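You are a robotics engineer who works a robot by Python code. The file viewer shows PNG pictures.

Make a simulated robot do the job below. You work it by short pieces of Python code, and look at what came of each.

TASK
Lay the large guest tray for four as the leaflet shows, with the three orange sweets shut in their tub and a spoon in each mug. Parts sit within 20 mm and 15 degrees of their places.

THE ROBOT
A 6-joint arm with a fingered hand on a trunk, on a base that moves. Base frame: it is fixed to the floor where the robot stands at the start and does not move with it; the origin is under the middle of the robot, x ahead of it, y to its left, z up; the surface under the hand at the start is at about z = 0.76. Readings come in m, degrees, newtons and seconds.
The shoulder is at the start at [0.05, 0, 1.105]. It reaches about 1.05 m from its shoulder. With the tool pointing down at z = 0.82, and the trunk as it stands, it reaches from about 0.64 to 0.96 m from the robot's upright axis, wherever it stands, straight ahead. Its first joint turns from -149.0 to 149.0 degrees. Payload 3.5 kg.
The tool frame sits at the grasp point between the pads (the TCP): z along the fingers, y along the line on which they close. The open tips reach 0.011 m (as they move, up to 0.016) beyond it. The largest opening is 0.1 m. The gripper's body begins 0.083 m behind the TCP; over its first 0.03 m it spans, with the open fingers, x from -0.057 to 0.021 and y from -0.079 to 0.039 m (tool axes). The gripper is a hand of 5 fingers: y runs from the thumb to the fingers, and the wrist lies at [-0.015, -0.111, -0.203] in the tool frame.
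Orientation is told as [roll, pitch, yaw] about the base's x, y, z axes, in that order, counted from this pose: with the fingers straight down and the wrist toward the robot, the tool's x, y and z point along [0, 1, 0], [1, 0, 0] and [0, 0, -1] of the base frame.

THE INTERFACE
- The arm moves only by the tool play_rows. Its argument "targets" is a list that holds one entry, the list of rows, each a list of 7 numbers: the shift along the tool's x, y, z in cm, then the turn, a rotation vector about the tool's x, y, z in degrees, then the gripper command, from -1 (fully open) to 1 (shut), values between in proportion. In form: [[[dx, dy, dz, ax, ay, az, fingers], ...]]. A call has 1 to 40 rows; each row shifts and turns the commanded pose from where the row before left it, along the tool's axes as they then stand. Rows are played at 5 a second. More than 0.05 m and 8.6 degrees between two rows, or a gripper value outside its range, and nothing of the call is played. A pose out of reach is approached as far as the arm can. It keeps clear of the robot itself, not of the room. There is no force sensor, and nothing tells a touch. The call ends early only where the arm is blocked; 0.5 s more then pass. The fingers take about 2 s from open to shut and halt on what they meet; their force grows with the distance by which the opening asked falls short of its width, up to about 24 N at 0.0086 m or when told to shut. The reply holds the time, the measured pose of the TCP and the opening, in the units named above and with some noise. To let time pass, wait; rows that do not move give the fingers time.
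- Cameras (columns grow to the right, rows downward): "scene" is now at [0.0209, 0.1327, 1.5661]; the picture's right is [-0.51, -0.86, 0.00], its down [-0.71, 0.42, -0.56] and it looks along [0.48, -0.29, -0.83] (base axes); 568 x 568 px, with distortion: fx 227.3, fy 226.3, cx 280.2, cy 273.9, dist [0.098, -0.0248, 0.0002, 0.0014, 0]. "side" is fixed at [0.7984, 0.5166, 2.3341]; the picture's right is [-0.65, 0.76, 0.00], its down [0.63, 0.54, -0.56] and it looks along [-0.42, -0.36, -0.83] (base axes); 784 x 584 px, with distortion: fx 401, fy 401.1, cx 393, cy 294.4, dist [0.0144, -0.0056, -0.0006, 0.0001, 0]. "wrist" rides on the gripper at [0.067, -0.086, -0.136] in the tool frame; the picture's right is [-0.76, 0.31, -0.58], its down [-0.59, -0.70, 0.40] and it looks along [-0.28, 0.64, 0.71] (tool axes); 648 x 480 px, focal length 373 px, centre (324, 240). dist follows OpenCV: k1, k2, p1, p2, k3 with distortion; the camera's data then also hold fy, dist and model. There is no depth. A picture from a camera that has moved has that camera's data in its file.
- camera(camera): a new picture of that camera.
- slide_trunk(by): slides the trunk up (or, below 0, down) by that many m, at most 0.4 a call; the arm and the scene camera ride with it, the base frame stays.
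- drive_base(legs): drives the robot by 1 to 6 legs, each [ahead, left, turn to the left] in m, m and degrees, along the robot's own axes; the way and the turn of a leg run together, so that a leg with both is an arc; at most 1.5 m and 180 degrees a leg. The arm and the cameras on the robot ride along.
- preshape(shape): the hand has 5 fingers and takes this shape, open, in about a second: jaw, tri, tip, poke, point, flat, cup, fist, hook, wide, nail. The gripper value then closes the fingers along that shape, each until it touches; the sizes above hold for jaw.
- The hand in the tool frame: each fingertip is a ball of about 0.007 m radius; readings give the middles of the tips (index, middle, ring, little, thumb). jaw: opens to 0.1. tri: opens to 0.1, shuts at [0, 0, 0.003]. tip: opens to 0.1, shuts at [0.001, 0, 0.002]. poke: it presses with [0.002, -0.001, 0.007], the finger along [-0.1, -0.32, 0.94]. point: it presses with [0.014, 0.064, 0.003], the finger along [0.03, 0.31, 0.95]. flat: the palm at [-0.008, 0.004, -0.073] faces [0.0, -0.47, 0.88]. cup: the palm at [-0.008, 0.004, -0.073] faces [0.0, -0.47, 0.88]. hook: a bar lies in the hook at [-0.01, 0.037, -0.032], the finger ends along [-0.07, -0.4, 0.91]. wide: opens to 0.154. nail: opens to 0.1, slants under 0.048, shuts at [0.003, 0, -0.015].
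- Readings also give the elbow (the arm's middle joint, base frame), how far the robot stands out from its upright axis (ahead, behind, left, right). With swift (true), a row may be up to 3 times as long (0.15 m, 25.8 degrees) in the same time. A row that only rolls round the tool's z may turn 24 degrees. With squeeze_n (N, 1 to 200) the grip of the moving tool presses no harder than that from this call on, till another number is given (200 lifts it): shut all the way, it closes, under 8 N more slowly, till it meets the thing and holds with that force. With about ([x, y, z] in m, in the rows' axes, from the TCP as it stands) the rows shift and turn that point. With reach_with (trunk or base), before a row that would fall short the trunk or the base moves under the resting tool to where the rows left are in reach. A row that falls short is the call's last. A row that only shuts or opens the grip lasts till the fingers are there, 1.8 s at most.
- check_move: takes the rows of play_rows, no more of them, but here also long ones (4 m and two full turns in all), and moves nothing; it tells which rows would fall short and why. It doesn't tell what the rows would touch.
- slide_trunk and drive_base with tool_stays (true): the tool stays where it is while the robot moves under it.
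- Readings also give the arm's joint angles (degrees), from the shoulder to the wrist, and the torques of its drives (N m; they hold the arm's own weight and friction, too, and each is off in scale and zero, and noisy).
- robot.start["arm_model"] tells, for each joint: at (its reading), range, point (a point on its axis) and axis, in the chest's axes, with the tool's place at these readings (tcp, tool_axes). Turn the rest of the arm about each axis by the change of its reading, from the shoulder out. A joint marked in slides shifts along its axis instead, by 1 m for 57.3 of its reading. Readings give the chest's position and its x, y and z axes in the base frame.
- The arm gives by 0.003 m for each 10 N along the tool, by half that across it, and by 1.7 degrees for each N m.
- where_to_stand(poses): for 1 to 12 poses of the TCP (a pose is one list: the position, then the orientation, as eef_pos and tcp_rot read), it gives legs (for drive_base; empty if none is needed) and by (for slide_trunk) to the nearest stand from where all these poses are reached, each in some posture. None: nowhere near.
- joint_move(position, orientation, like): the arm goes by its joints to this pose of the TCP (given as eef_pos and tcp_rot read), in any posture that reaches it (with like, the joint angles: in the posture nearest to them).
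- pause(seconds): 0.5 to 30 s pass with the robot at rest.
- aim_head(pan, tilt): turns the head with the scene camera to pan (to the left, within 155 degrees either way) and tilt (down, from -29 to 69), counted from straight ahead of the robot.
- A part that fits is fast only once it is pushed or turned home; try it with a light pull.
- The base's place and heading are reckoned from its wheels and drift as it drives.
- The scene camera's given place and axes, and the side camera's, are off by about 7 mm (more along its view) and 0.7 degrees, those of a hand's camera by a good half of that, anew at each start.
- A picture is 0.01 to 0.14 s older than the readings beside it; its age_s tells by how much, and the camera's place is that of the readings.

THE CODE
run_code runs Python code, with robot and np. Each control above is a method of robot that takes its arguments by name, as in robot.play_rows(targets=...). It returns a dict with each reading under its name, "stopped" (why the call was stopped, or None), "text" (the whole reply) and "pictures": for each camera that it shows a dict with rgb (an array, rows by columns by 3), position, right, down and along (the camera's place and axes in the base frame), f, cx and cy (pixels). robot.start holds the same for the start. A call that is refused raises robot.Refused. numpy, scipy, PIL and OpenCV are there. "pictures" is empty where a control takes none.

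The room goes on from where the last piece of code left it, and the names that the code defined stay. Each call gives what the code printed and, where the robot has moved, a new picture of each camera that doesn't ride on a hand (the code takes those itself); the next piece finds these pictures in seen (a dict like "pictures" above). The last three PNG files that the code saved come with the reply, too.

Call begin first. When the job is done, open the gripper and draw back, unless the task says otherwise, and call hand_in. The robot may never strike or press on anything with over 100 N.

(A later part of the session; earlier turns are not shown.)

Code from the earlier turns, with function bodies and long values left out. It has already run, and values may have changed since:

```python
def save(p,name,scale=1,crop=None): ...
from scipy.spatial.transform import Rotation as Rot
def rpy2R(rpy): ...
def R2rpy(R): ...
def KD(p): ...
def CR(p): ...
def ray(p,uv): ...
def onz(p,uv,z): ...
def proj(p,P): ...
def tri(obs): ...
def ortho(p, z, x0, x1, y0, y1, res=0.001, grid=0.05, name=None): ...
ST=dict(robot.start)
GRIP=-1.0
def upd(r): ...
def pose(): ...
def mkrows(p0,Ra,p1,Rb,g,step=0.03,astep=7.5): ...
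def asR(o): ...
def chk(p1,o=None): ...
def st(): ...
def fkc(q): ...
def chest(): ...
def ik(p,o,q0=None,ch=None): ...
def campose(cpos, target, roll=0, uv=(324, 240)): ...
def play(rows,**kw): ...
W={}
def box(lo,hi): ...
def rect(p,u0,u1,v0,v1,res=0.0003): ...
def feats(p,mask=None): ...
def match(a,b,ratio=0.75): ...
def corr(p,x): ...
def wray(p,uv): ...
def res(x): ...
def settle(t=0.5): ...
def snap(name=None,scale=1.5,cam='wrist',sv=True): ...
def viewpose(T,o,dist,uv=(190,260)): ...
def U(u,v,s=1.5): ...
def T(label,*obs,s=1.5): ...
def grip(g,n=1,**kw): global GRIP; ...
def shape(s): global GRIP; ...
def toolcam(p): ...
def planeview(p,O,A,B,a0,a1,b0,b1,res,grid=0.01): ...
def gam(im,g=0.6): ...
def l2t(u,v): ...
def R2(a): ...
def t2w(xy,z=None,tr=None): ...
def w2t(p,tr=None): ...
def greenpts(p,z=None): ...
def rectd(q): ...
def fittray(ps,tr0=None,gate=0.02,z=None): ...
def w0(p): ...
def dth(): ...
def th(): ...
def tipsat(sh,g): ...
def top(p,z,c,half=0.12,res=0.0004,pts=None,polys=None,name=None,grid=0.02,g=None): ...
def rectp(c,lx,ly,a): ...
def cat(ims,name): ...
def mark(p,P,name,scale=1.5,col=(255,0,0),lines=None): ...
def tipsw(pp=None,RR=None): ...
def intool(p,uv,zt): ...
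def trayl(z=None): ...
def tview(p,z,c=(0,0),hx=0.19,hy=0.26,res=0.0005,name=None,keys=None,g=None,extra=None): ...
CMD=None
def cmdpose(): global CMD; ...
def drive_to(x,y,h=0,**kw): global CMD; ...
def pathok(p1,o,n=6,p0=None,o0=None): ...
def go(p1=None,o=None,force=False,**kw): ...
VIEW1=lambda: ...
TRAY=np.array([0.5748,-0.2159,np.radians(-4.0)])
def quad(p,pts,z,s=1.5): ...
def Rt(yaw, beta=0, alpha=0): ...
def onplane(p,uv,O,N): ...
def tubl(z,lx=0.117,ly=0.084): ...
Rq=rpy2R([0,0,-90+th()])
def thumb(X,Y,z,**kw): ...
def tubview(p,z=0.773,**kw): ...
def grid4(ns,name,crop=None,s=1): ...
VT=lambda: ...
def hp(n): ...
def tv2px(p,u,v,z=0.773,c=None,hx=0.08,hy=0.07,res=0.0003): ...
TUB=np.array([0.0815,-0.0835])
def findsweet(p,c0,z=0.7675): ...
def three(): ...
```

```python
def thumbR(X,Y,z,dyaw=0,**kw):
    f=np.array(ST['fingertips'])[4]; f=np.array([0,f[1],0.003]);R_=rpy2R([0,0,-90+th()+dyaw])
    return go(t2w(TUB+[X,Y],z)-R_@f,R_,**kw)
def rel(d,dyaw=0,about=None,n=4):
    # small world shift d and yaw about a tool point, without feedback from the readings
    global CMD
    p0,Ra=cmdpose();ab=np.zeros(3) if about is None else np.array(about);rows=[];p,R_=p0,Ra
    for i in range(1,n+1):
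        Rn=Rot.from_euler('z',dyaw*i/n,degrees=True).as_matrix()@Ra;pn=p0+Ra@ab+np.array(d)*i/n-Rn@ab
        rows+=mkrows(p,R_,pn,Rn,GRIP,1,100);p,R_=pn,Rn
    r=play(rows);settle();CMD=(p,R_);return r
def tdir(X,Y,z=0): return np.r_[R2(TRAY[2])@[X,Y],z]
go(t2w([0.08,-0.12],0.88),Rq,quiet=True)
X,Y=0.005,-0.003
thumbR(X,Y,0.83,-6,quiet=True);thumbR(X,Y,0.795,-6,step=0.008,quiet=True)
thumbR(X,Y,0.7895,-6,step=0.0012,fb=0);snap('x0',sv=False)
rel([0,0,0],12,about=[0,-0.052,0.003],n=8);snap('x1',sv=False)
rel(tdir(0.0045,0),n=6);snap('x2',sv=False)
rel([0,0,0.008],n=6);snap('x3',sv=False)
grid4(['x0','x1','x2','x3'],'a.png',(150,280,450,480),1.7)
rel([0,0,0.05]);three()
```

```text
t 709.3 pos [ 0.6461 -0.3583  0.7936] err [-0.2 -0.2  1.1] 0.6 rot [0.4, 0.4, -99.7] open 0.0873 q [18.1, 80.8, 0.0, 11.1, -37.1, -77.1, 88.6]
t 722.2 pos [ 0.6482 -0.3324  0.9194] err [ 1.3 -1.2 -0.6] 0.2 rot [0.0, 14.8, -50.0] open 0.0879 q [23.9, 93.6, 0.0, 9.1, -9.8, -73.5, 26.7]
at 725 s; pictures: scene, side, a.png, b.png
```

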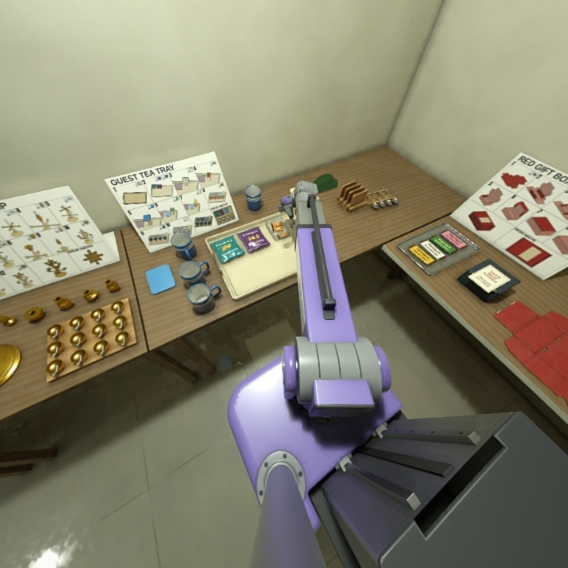

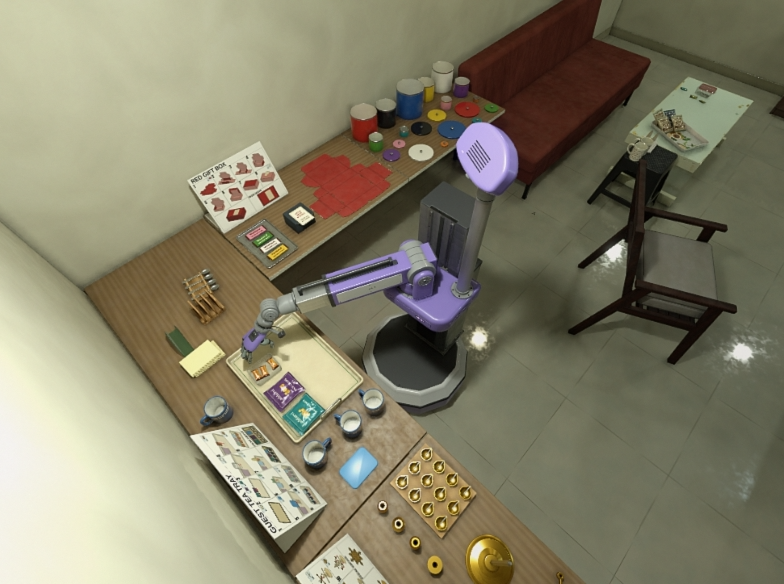

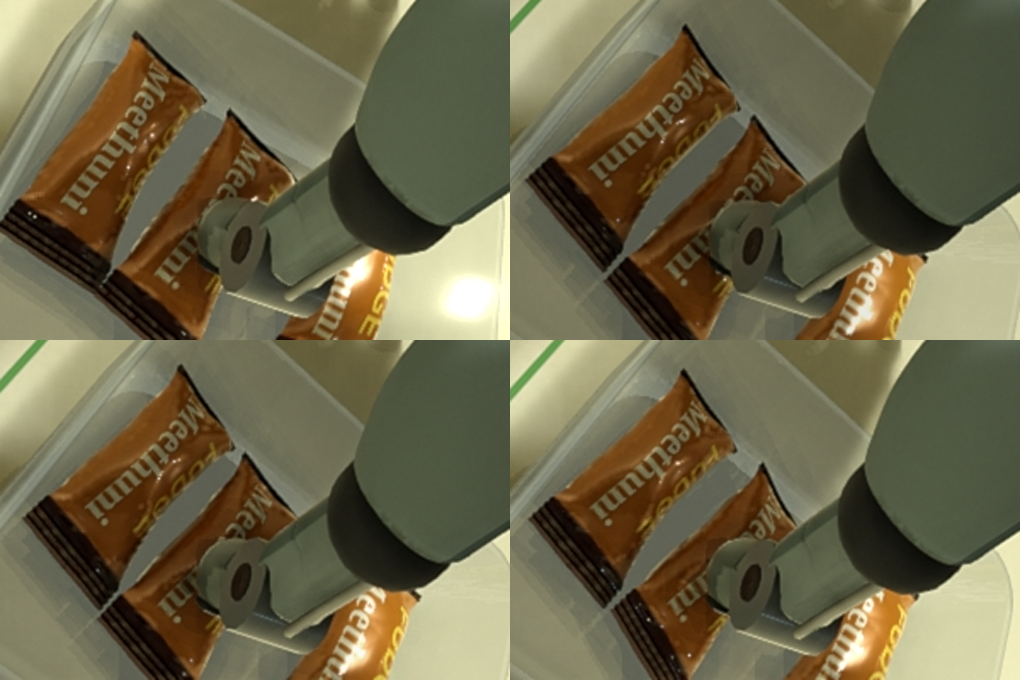

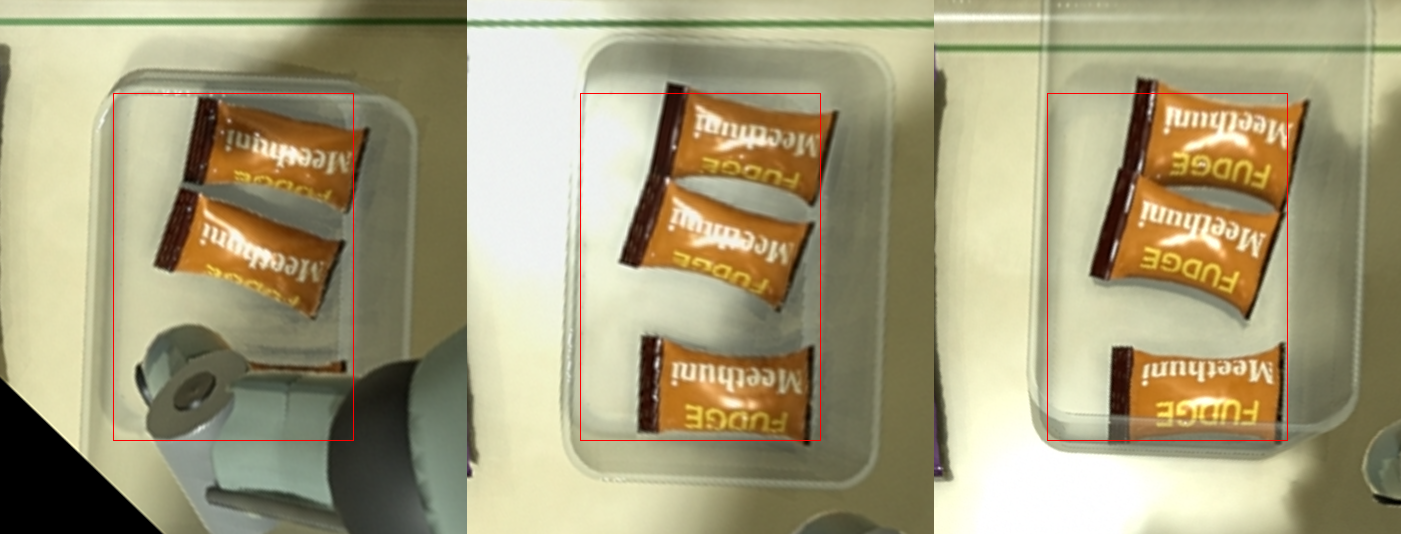

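```python
go(t2w([0.08,-0.11],0.88),Rq,quiet=True)
thumb(0.022,0.0275,0.83,quiet=True);thumb(0.022,0.0275,0.795,step=0.008,quiet=True);thumb(0.022,0.0275,0.7785,step=0.003,fb=0);snap('x0',sv=False)
thumb(0.013,0.026,0.7785,step=0.002,fb=0);snap('x1',sv=False)
thumb(0.005,0.0235,0.7785,step=0.002,fb=0);snap('x2',sv=False)
cat([tubview(W[n],0.775) for n in('x0','x1','x2')],'b.png')
```

```text
t 734.9 pos [ 0.6701 -0.3297  0.7827] err [-0.4  1.2  1.2] 0.1 rot [-0.1, 0.0, -93.9] open 0.0879 q [15.5, 80.0, 0.0, 11.5, -37.4, -74.9, 86.4]
t 736.7 pos [ 0.662  -0.3302  0.7821] err [0.6 1.5 0.6] 0.1 rot [-0.1, 0.0, -93.9] open 0.0879 q [15.7, 79.8, 0.0, 11.1, -37.4, -74.6, 86.4]
t 738.5 pos [ 0.6541 -0.3331  0.7808] err [ 0.8  0.6 -0.7] 0.1 rot [-0.1, 0.0, -93.9] open 0.0879 q [16.1, 79.7, 0.0, 10.7, -37.5, -74.3, 86.1]
at 739 s; pictures: scene, side, b.png
```

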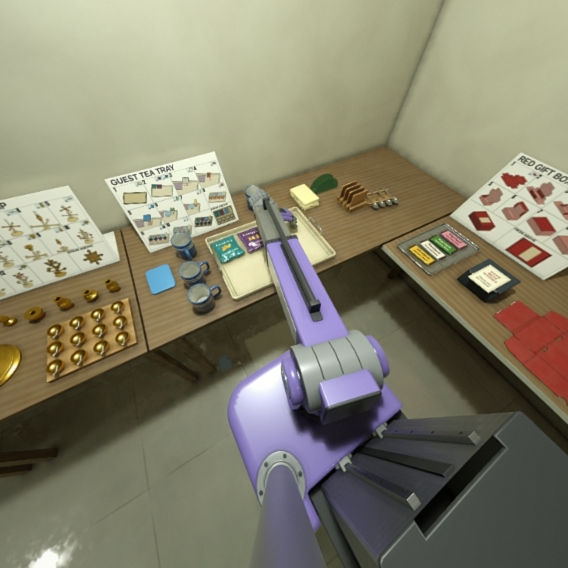

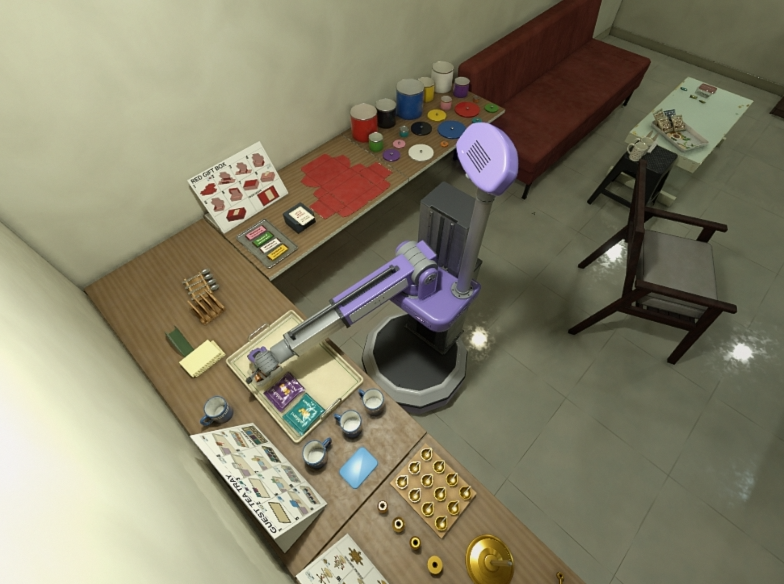

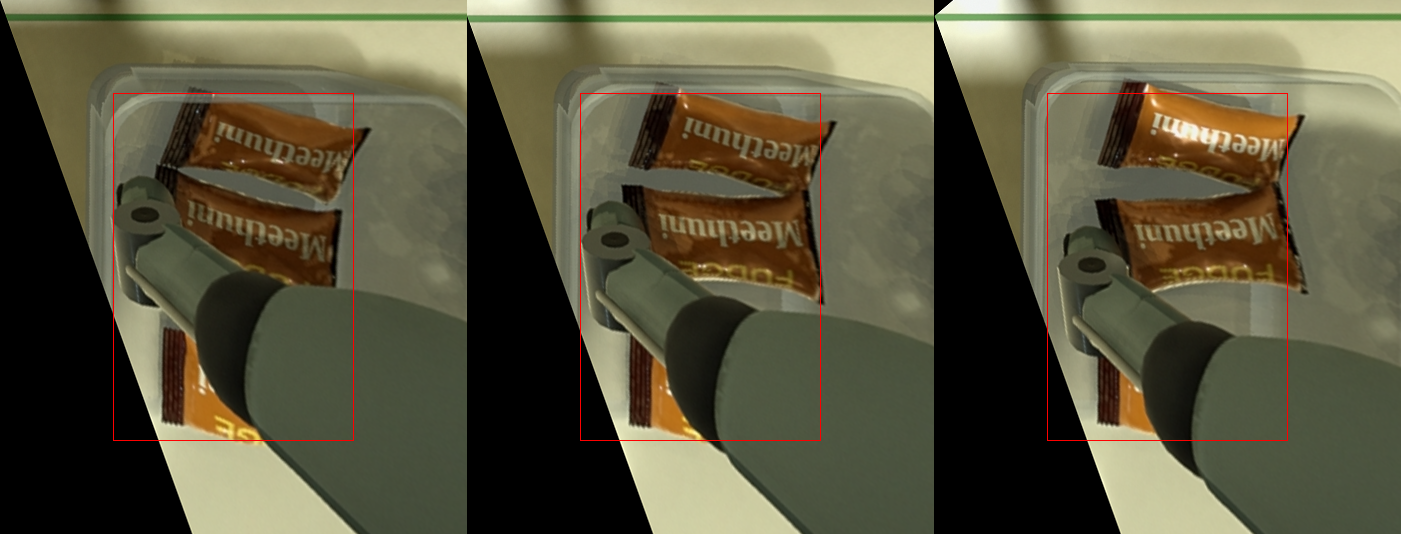

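```python
thumb(0.005,0.027,0.781,step=0.002,quiet=True);thumb(0.005,0.027,0.80,step=0.004,quiet=True);thumb(0.005,0.027,0.87,step=0.02,quiet=True);three()
```

```text
t 743.8 pos [ 0.6509 -0.3307  0.8751] err [-2.6 -0.5  2.1] 0.3 rot [0.3, -0.1, -93.9] open 0.0879 q [15.9, 87.6, 0.0, 9.8, -36.6, -80.4, 81.7]
t 749.1 pos [ 0.6466 -0.3307  0.9214] err [-0.3  0.5  1.4] 0.4 rot [0.1, 15.1, -50.4] open 0.0879 q [23.9, 93.7, 0.0, 9.2, -9.6, -73.9, 27.0]
at 751 s; pictures: scene, side, b.png
```

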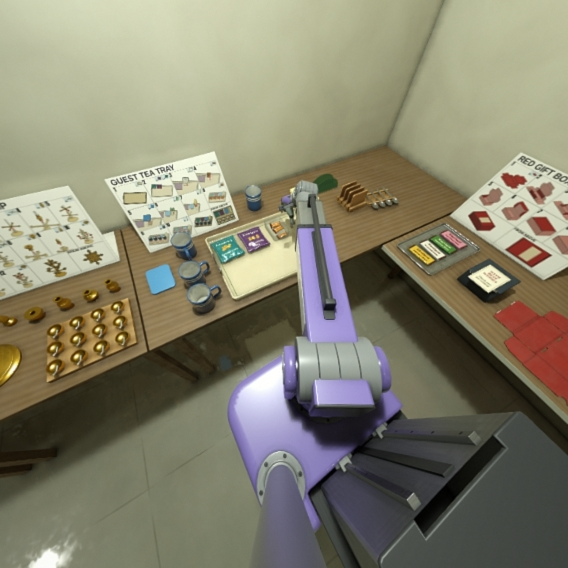

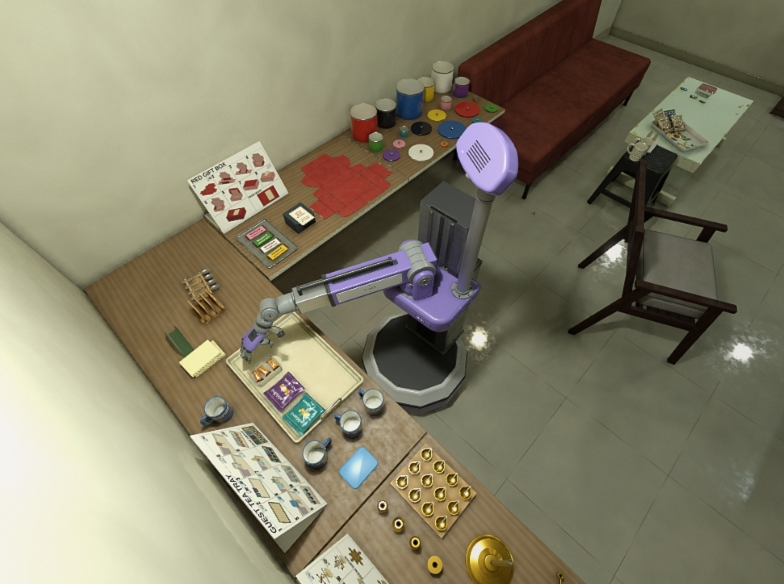

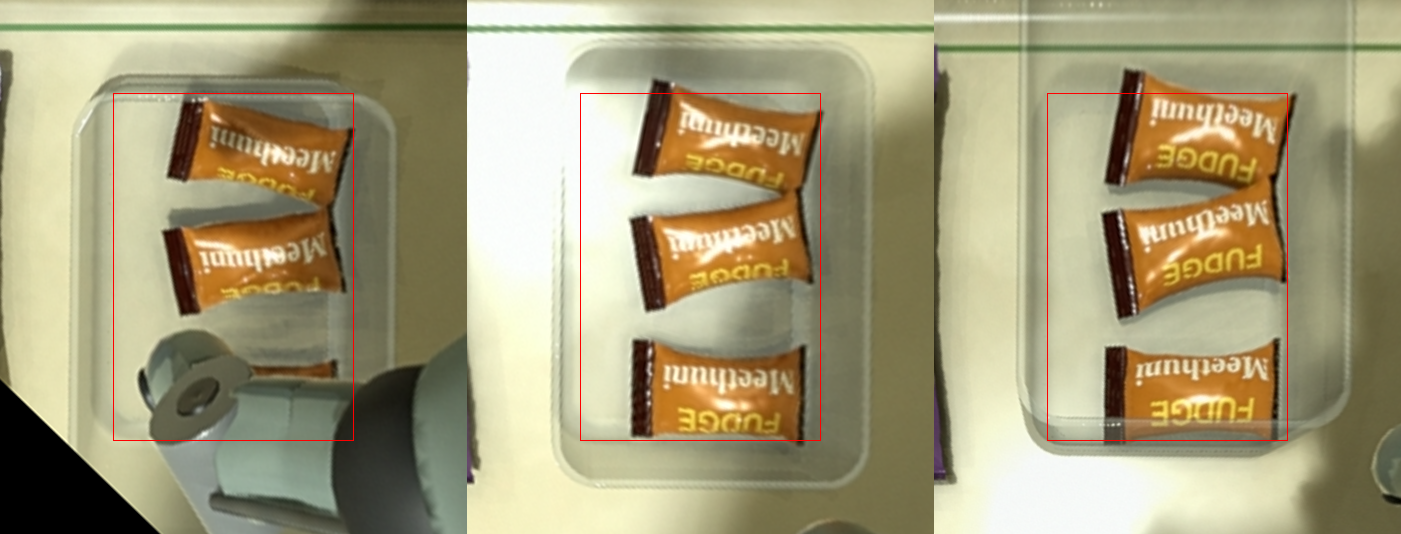

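```python
go(t2w([0.08,-0.12],0.88),Rq,quiet=True)
for k,(X,Y,dx) in enumerate([(0.0155,-0.009,0.004),(0.0445,-0.008,0.003)]):
    thumb(X,Y,0.82,quiet=True);thumb(X,Y,0.795,step=0.008,quiet=True)
    thumb(X,Y,0.79,step=0.0012,fb=0);snap('x%d'%(2*k),sv=False)
    rel(tdir(dx,0,-0.002),n=8);snap('x%d'%(2*k+1),sv=False)
    rel([0,0,0.008],n=8);rel([0,0,0.025])
grid4(['x0','x1','x2','x3'],'a.png',(150,280,450,480),1.7)
rel([0,0,0.04]);three()
```

```text
t 760.5 pos [ 0.662  -0.3662  0.7952] err [0.5 0.6 2.2] 0.5 rot [0.0, 0.5, -93.9] open 0.0876 q [18.7, 81.1, 0.0, 11.6, -36.6, -73.7, 83.1]
t 772.4 pos [ 0.6913 -0.3675  0.7929] err [ 0.8 -0.4 -0.1] 0.4 rot [0.1, 0.4, -94.0] open 0.088 q [18.0, 81.3, 0.0, 13.1, -36.8, -74.4, 83.6]
t 786.0 pos [ 0.6459 -0.3312  0.9205] err [-1.   0.   0.5] 0.4 rot [-0.2, 14.7, -50.1] open 0.0895 q [23.9, 93.8, 0.0, 9.1, -10.0, -73.9, 26.8]
at 788 s; pictures: scene, side, a.png, b.png
```

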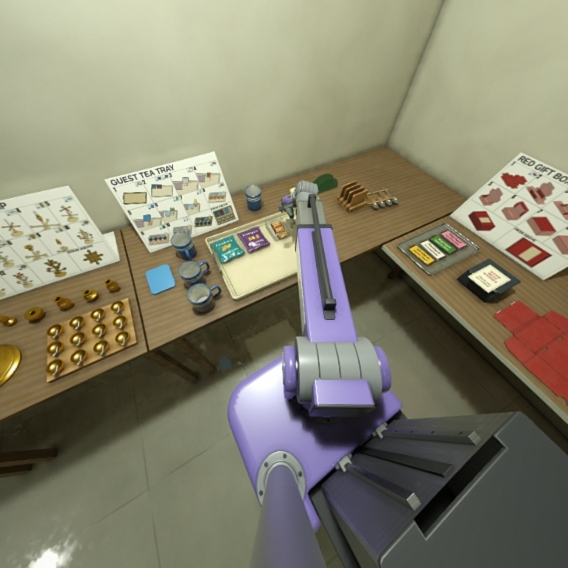

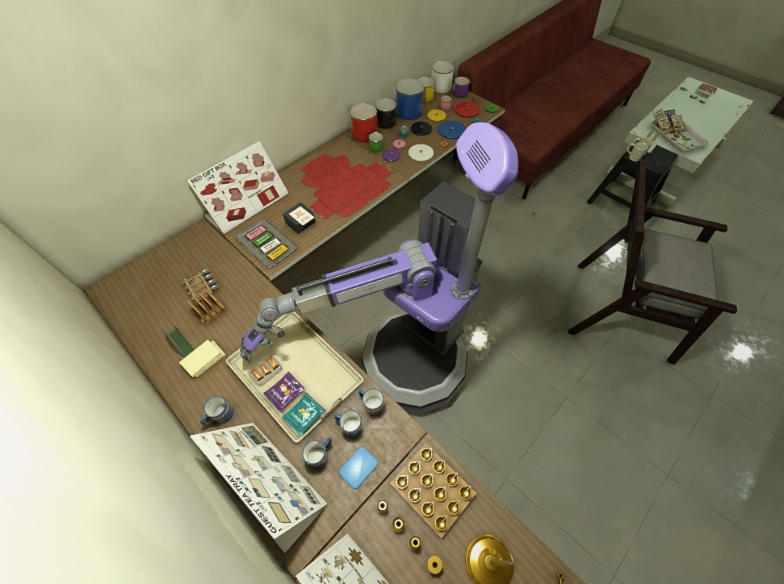

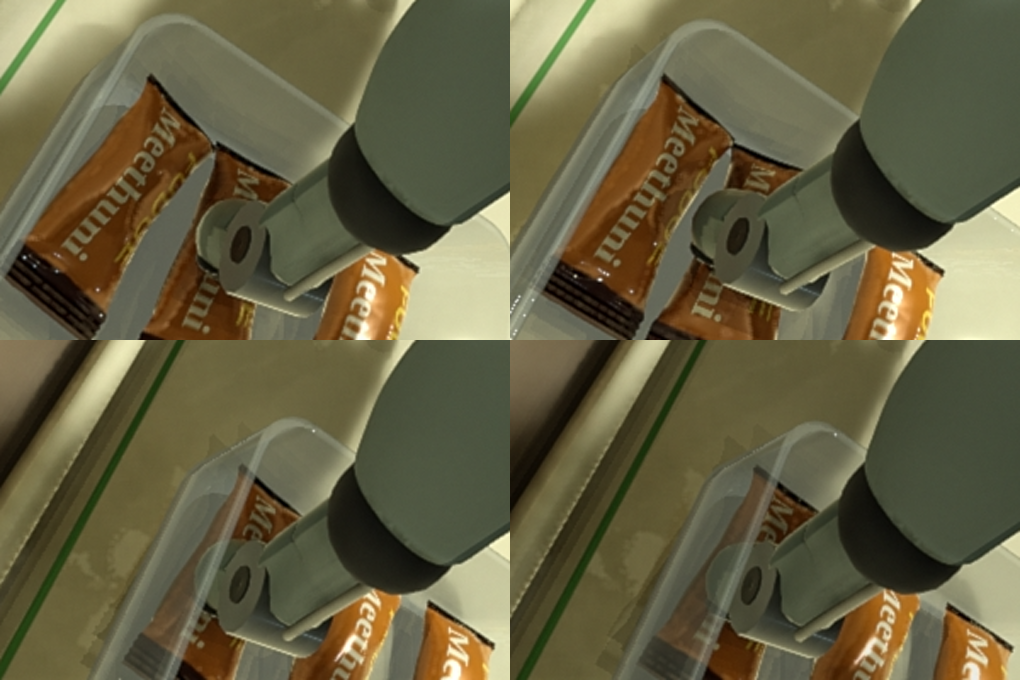

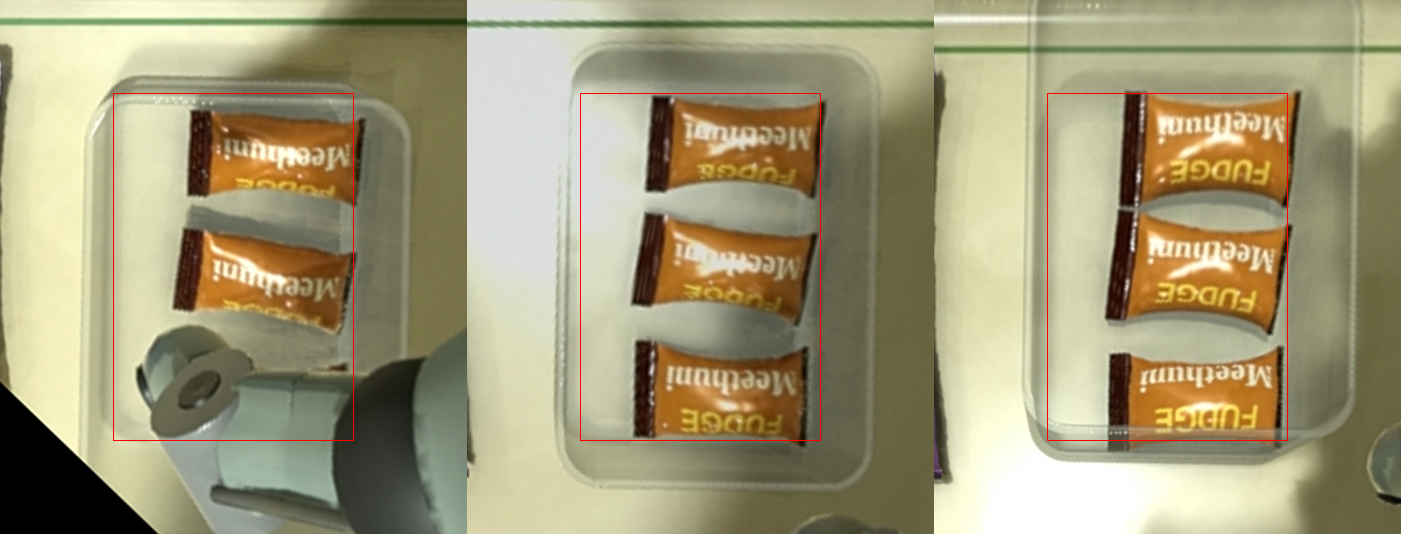

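```python
for n in('q0','q1','q2'): fittray(W[n])
TUB=np.array([0.083,-0.0835])
cat([tview(W[n],0.81,c=TUB,hx=0.08,hy=0.06,res=0.0003,keys=['c1'],extra=[rectp(TUB,0.117,0.084,-1.5)],g=1.3) for n in('q0','q1','q2')],'b.png')
go(t2w([0.06,-0.12],0.96),[0,0,-30],quiet=True);shape('wide')
go([0.66,0.0,1.0],[0,10,-40],g=-0.45,quiet=True);p=snap('d0',sv=False);fittray(p)
go([0.66,0.17,0.96],[0,5,-40],quiet=True);snap('d1',sv=False)
go([0.67,0.22,0.93],[0,0,-90],quiet=True);p=snap('d2')
c=w0([0.672,0.24])
cat([top(W[n],0.77,c,half=0.085,res=0.0003,polys=[rectp(c,0.126,0.0915,-2)]) for n in('d1','d2')],'a.png')
```

```text
tray [ 0.5741 -0.2177] -4.03 n back/front/left/right 1568 6 0 304 rms 0.74
tray [ 0.5765 -0.2143] -4.05 n back/front/left/right 772 0 0 388 rms 0.75
tray [ 0.5741 -0.2168] -3.95 n back/front/left/right 678 0 0 155 rms 0.79
tray [ 0.5744 -0.2159] -4.01 n back/front/left/right 290 99 79 0 rms 0.82
at 799 s; pictures: scene, side, b.png, d2.png, a.png
```

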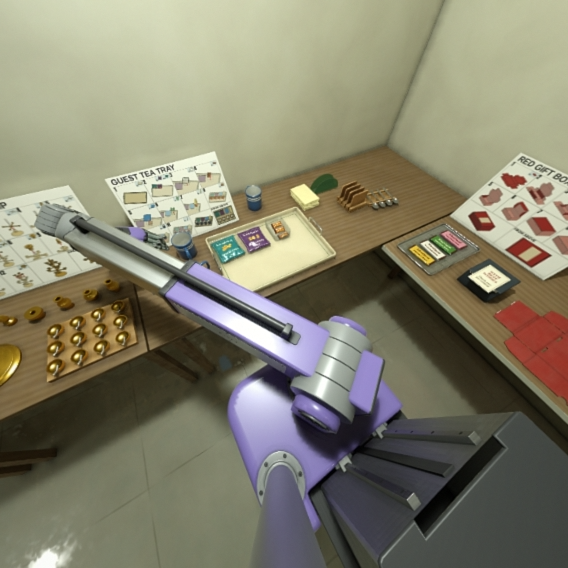

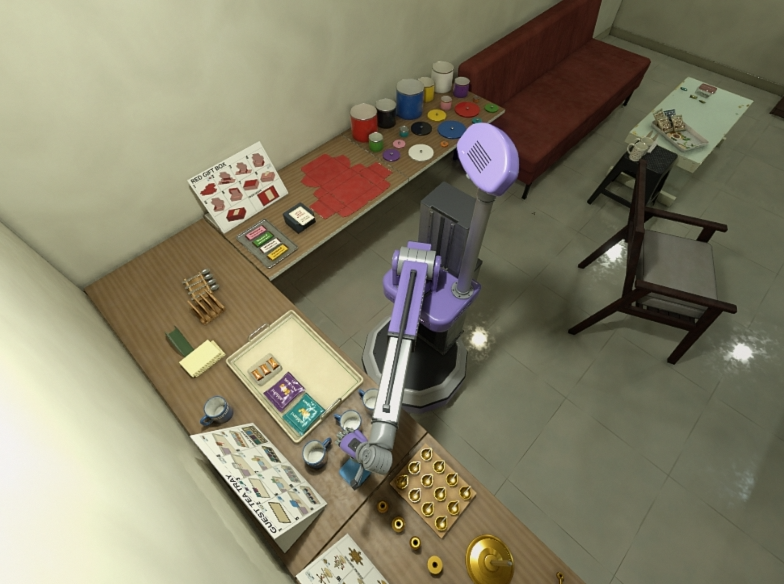

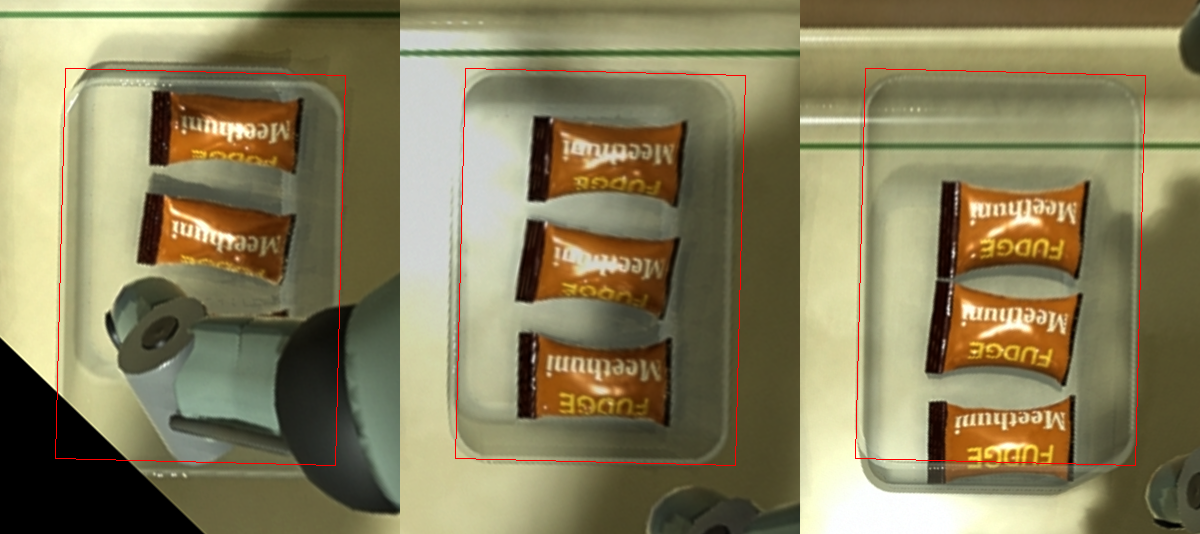

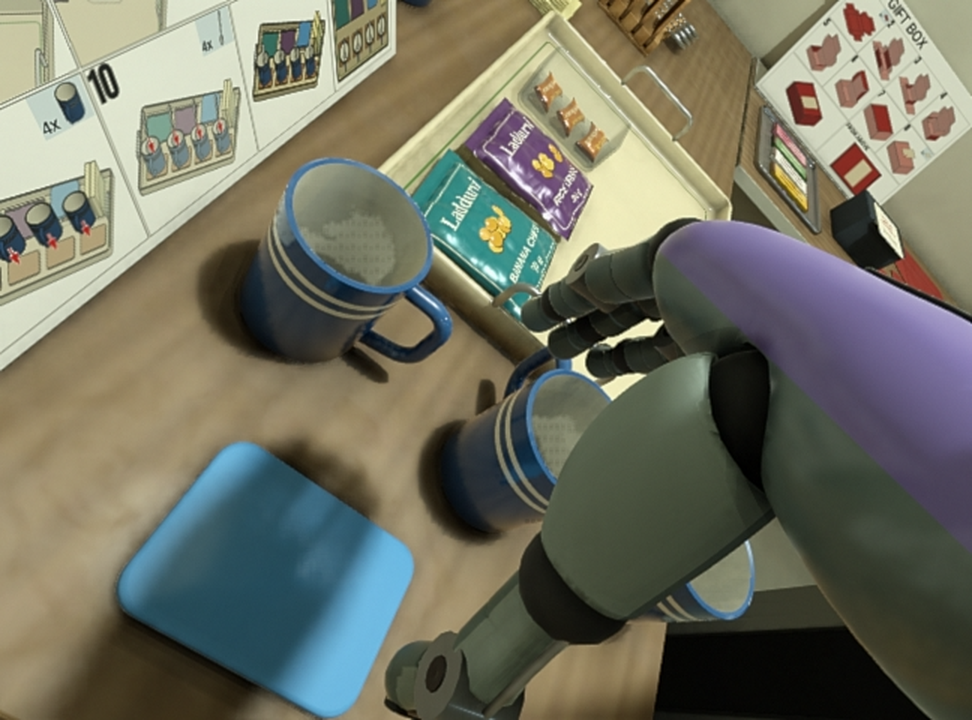

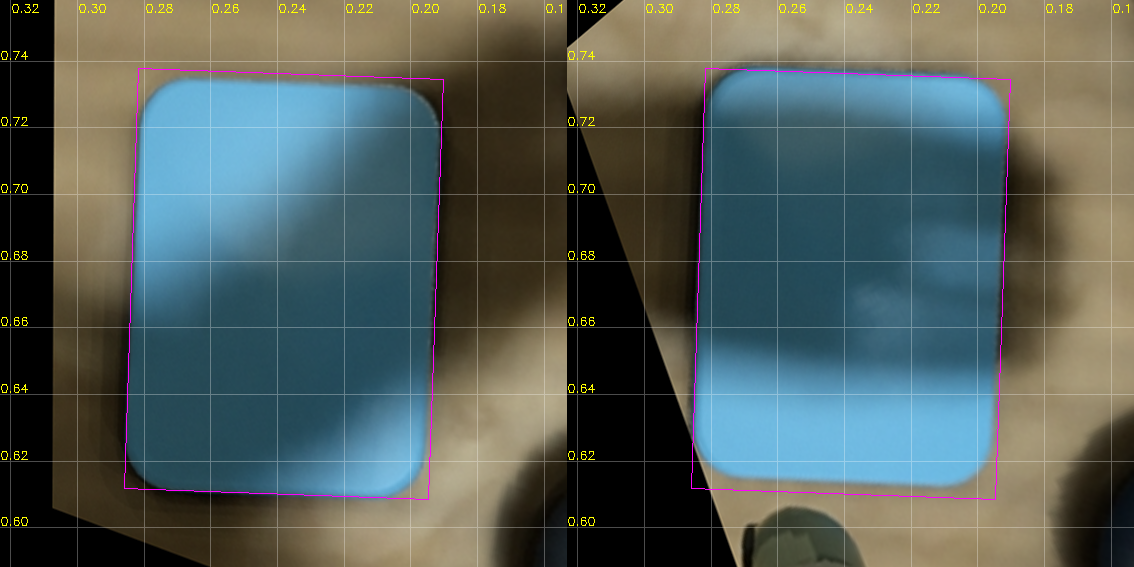

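```python
TUB=np.array([0.0825,-0.0825]);shape('tri')
c=np.array([0.674,0.2387]);R=rpy2R([0,0,-92]);pg=np.r_[c,0.773]
go(pg+[0,0,0.03],R,step=0.025);p=snap('d3',sv=False)
top(p,0.769,c,half=0.085,res=0.0003,pts=tipsw(pg)[[0,1,4]],polys=[rectp(c,0.124,0.090,-2)],name='b.png',g=0.7)
go(pg+[0,0,0.012],R,step=0.008);p=snap('d4');print(ST['fingertips'])
```

```text
t 802.5 pos [0.6745 0.2384 0.8026] err [ 0.5 -0.3 -0.4] 0.4 rot [0.0, -0.2, -91.7] open 0.0986 q [-31.3, 82.5, 0.0, 15.8, -31.4, -102.6, 121.2]
t 803.9 pos [0.673  0.2381 0.7852] err [-1.  -0.6  0.2] 0.4 rot [0.0, -0.2, -91.7] open 0.0986 q [-31.4, 81.2, 0.0, 16.0, -31.2, -101.5, 121.9]
[[0.0088, 0.0555, -0.0001], [-0.0093, 0.0578, 0.0035], [-0.024, -0.0171, -0.0418], [-0.0339, -0.0155, -0.0477], [-0.0004, -0.058, 0.0029]]
at 804 s; pictures: scene, side, b.png, d4.png
```

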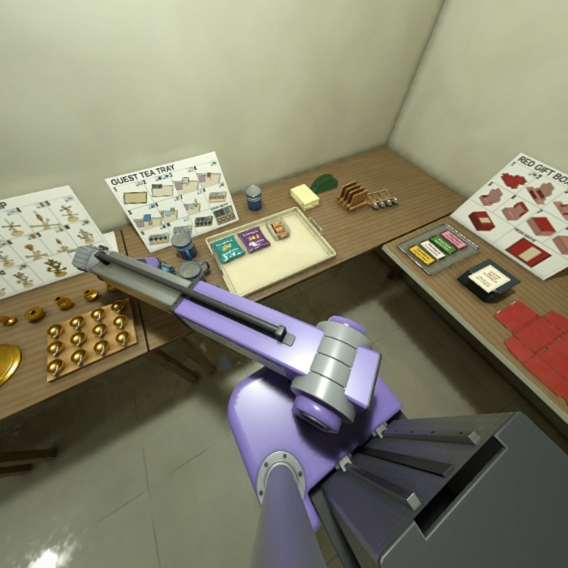

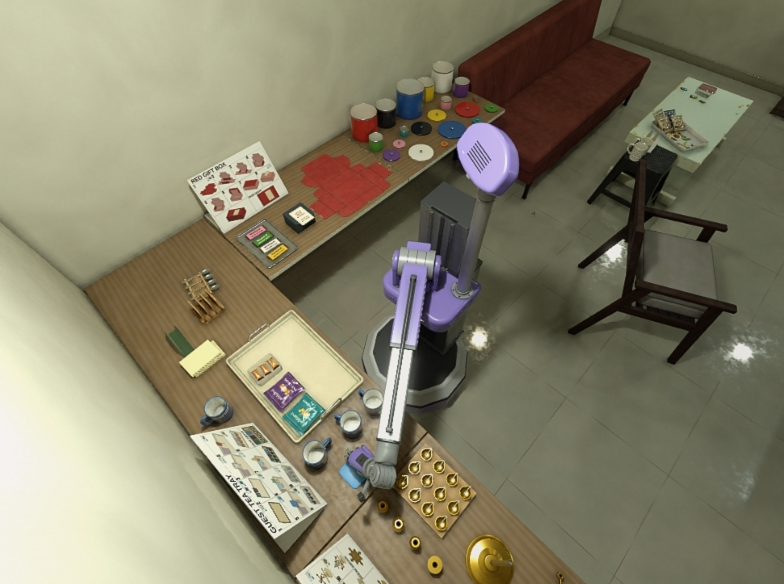

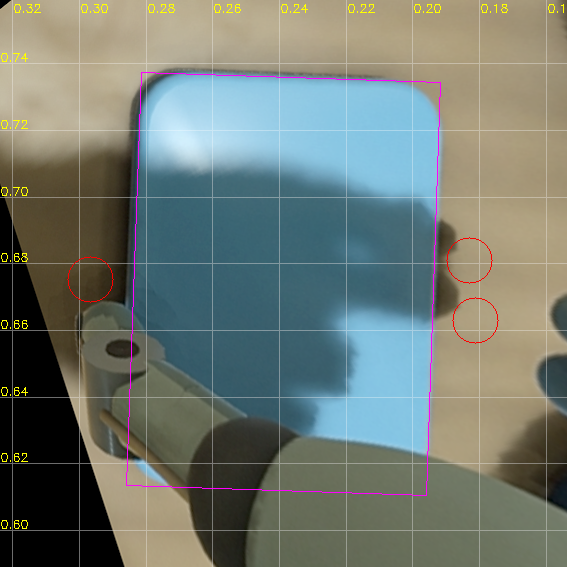

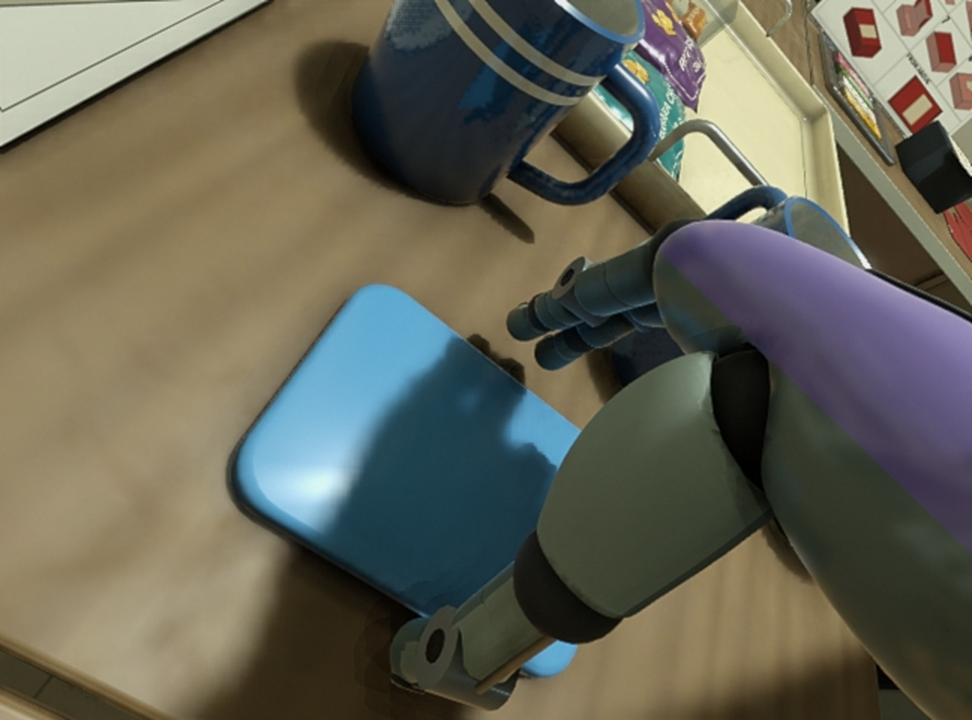

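```python
pg=pg+[0,0.0005,0]
go(pg,R,step=0.004,fb=0);print(ST['joint torques'],ST['fingertips'][1])
grip(1,squeeze_n=4);print(ST['opening'],ST['fingertips']);snap('y1',sv=False)
go(pg+[0,0,0.012],R,step=0.004);snap('y2',sv=False);print(ST['opening'],ST['fingertips'])
settle(8);snap('y3',sv=False);settle(8);snap('y4',sv=False);print(ST['opening'],ST['fingertips'])
grid4(['y1','y2','y3','y4'],'a.png',(130,150,470,480),1.6)
```

```text
t 805.7 pos [0.675  0.2398 0.7744] err [1.  0.6 1.4] 0.4 rot [0.2, 0.2, -92.3] open 0.0986 q [-31.2, 80.5, 0.0, 16.1, -30.8, -100.7, 122.8]
[-0.6, 18.58, -0.46, -6.4, -0.82, -0.35, -0.04] [-0.0093, 0.0578, 0.0035]
0.0888 [[0.0091, 0.0508, 0.0015], [-0.0084, 0.0516, 0.0037], [-0.0235, -0.0194, -0.0489], [-0.0321, -0.0169, -0.0572], [0.0007, -0.05, 0.0032]]
t 809.5 pos [0.6745 0.2387 0.7855] err [ 0.5 -0.5  0.5] 0.4 rot [0.2, 0.2, -92.3] open 0.052 q [-31.3, 81.3, 0.0, 16.0, -30.9, -101.5, 122.3]
0.052 [[0.0088, 0.0314, 0.0045], [-0.0093, 0.0309, 0.0041], [-0.0239, -0.0161, -0.0412], [-0.0337, -0.0156, -0.0494], [0.0001, -0.037, 0.0029]]
0.0002 [[0.009, 0.0051, 0.0018], [-0.0087, 0.0032, 0.004], [-0.023, -0.0192, -0.0511], [-0.0322, -0.017, -0.0581], [0.001, -0.0044, 0.0024]]
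at 826 s; pictures: scene, side, a.png
```

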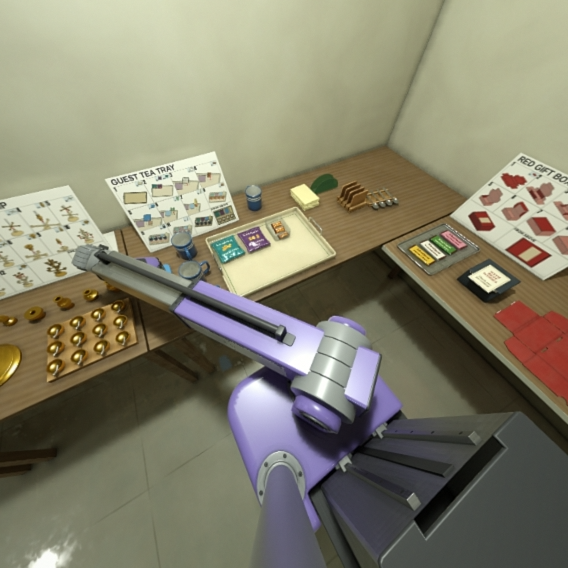

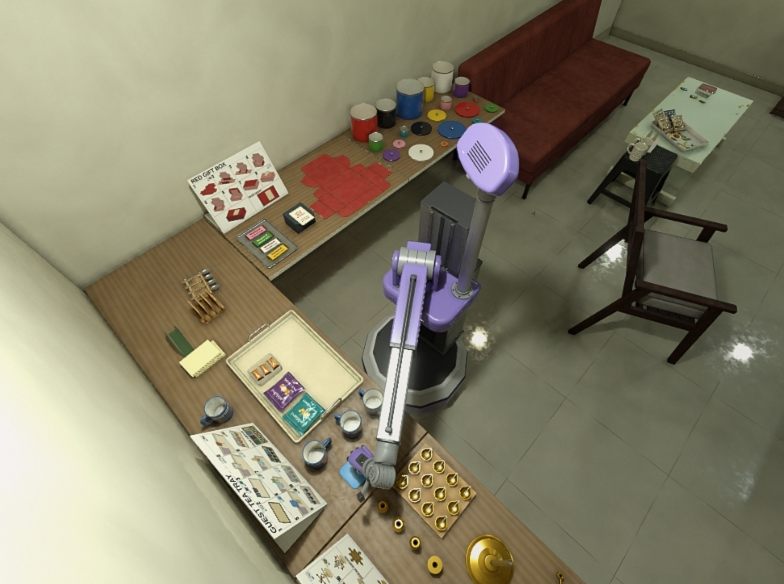

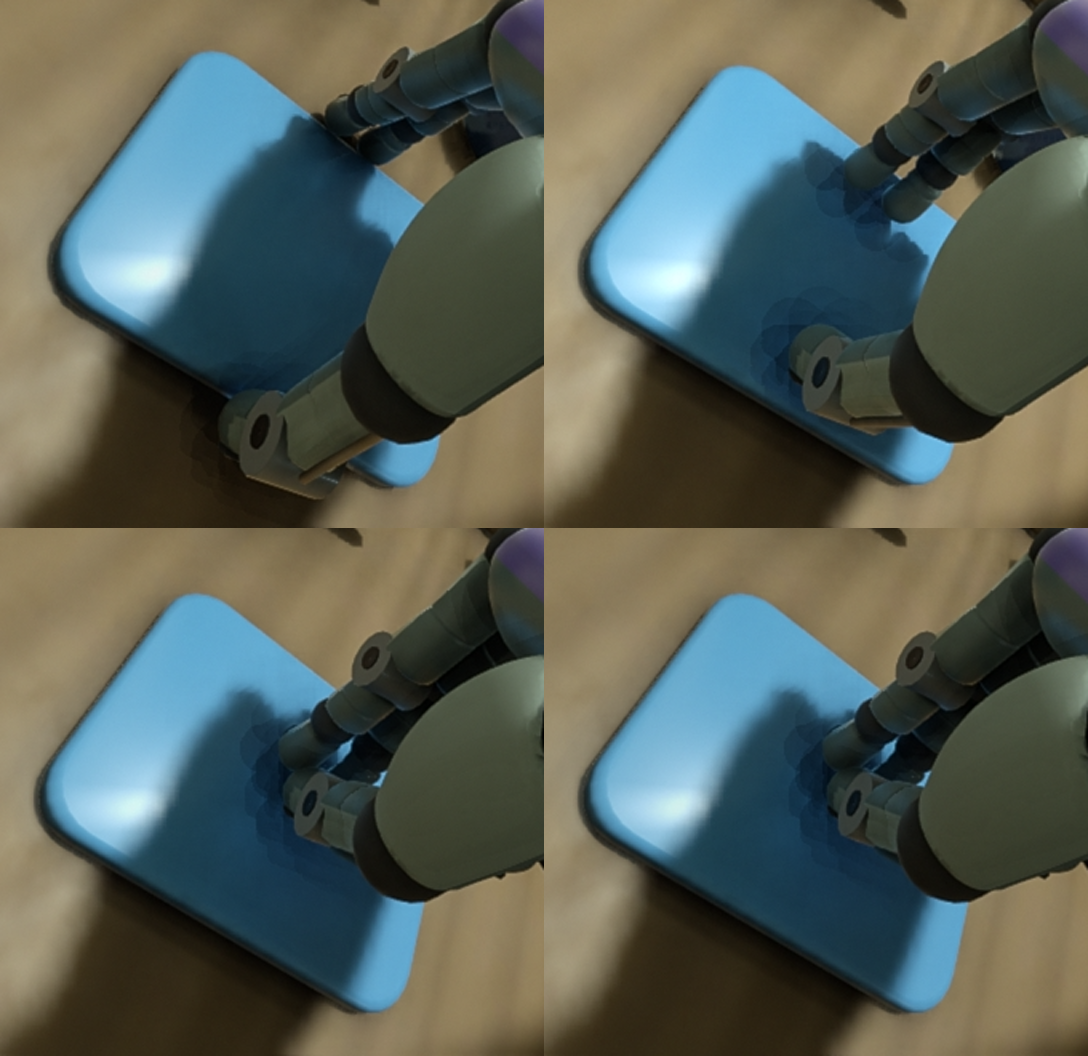

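```python
def probe(z_end,dz=0.001,thr=2.2,verbose=True):
    # go down in small steps until the shoulder torque drops
    p0,R_=cmdpose();z=p0[2];ts=[]
    while z>z_end:
        z-=dz;rel([0,0,-dz],n=1);t=ST['joint torques'][1];ts.append(t)
        if verbose: print(round(z,4),ST['eef_pos'][2],t,end=' | ')
        if len(ts)>=3 and t<np.median(ts[:-1])-thr: break
    if verbose: print()
    return z
go(pg+[0,0,0.012],R);z=probe(0.774);print(z,ST['fingertips'][1]);rel([0,0,0.02])
```

```text
t 826.9 pos [0.6745 0.2387 0.7855] err [ 0.5 -0.5  0.5] 0.4 rot [0.2, 0.2, -92.3] open 0.0002 q [-31.3, 81.3, 0.0, 16.0, -30.9, -101.5, 122.3]
0.7842 0.7839 18.88 | 0.7832 0.784 18.46 | 0.7822 0.7835 18.39 | 0.7812 0.7816 18.84 | 0.7802 0.7801 17.85 | 0.7792 0.78 16.4 | 0.7782 0.781 16.04 | 
0.77815 [-0.0087, 0.0032, 0.004]
at 835 s; pictures: scene, side
```

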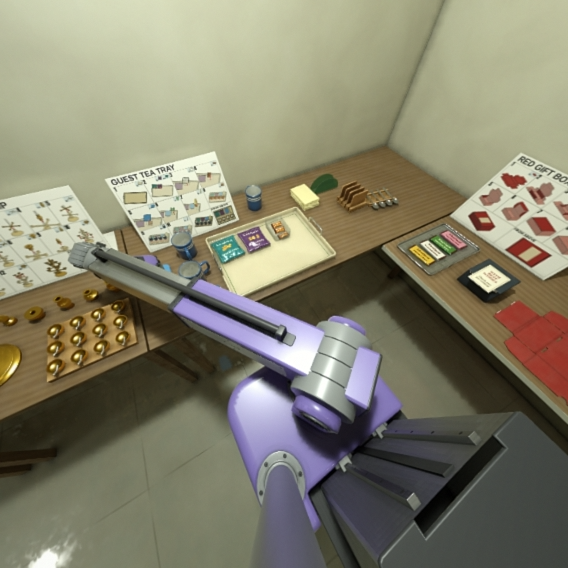

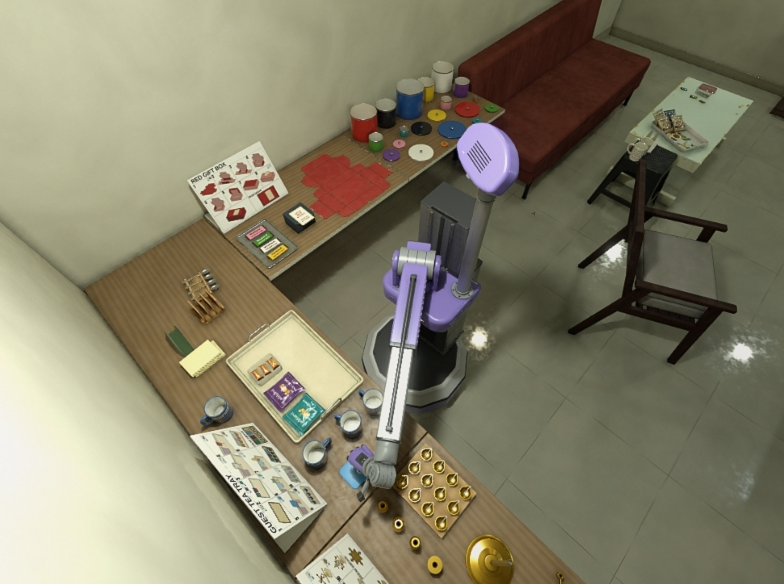

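```python
R=Rt(-92,-6);grip(-1,squeeze_n=200);grip(-1)
pg=np.r_[c,0.773]+[0,0.0005,0]
go(pg+[0,0,0.015],R,step=0.01);p=snap('d3',sv=False)
top(p,0.769,c,half=0.085,res=0.0004,pts=tipsw(pg)[[0,1,4]],polys=[rectp(c,0.124,0.090,-2)],name='b.png',g=0.7)
go(pg+[0,0,0.003],R,step=0.004);z=probe(0.769,0.0008,1.6);print(z,tipsw()[[0,1,4],2])
```

```text
t 839.3 pos [0.6745 0.2397 0.7878] err [ 0.5  0.5 -0.2] 0.2 rot [-6.2, 0.0, -92.0] open 0.0996 q [-30.5, 81.7, 0.0, 17.0, -28.9, -105.6, 118.0]
t 840.7 pos [0.6738 0.2397 0.775 ] err [-0.2  0.5 -1. ] 0.1 rot [-6.1, 0.0, -92.0] open 0.0996 q [-30.5, 80.8, 0.0, 17.1, -28.8, -104.9, 118.4]
0.7749 0.7749 19.01 | 0.7741 0.7737 18.83 | 0.7733 0.7735 19.49 | 0.7725 0.7727 18.98 | 0.7717 0.7718 19.11 | 0.7709 0.7712 18.97 | 0.7701 0.7702 18.29 | 0.7693 0.7703 18.58 | 0.7685 0.77 17.12 | 
0.7684999999999998 [0.7689 0.7658 0.7677]
at 849 s; pictures: scene, side, b.png
```

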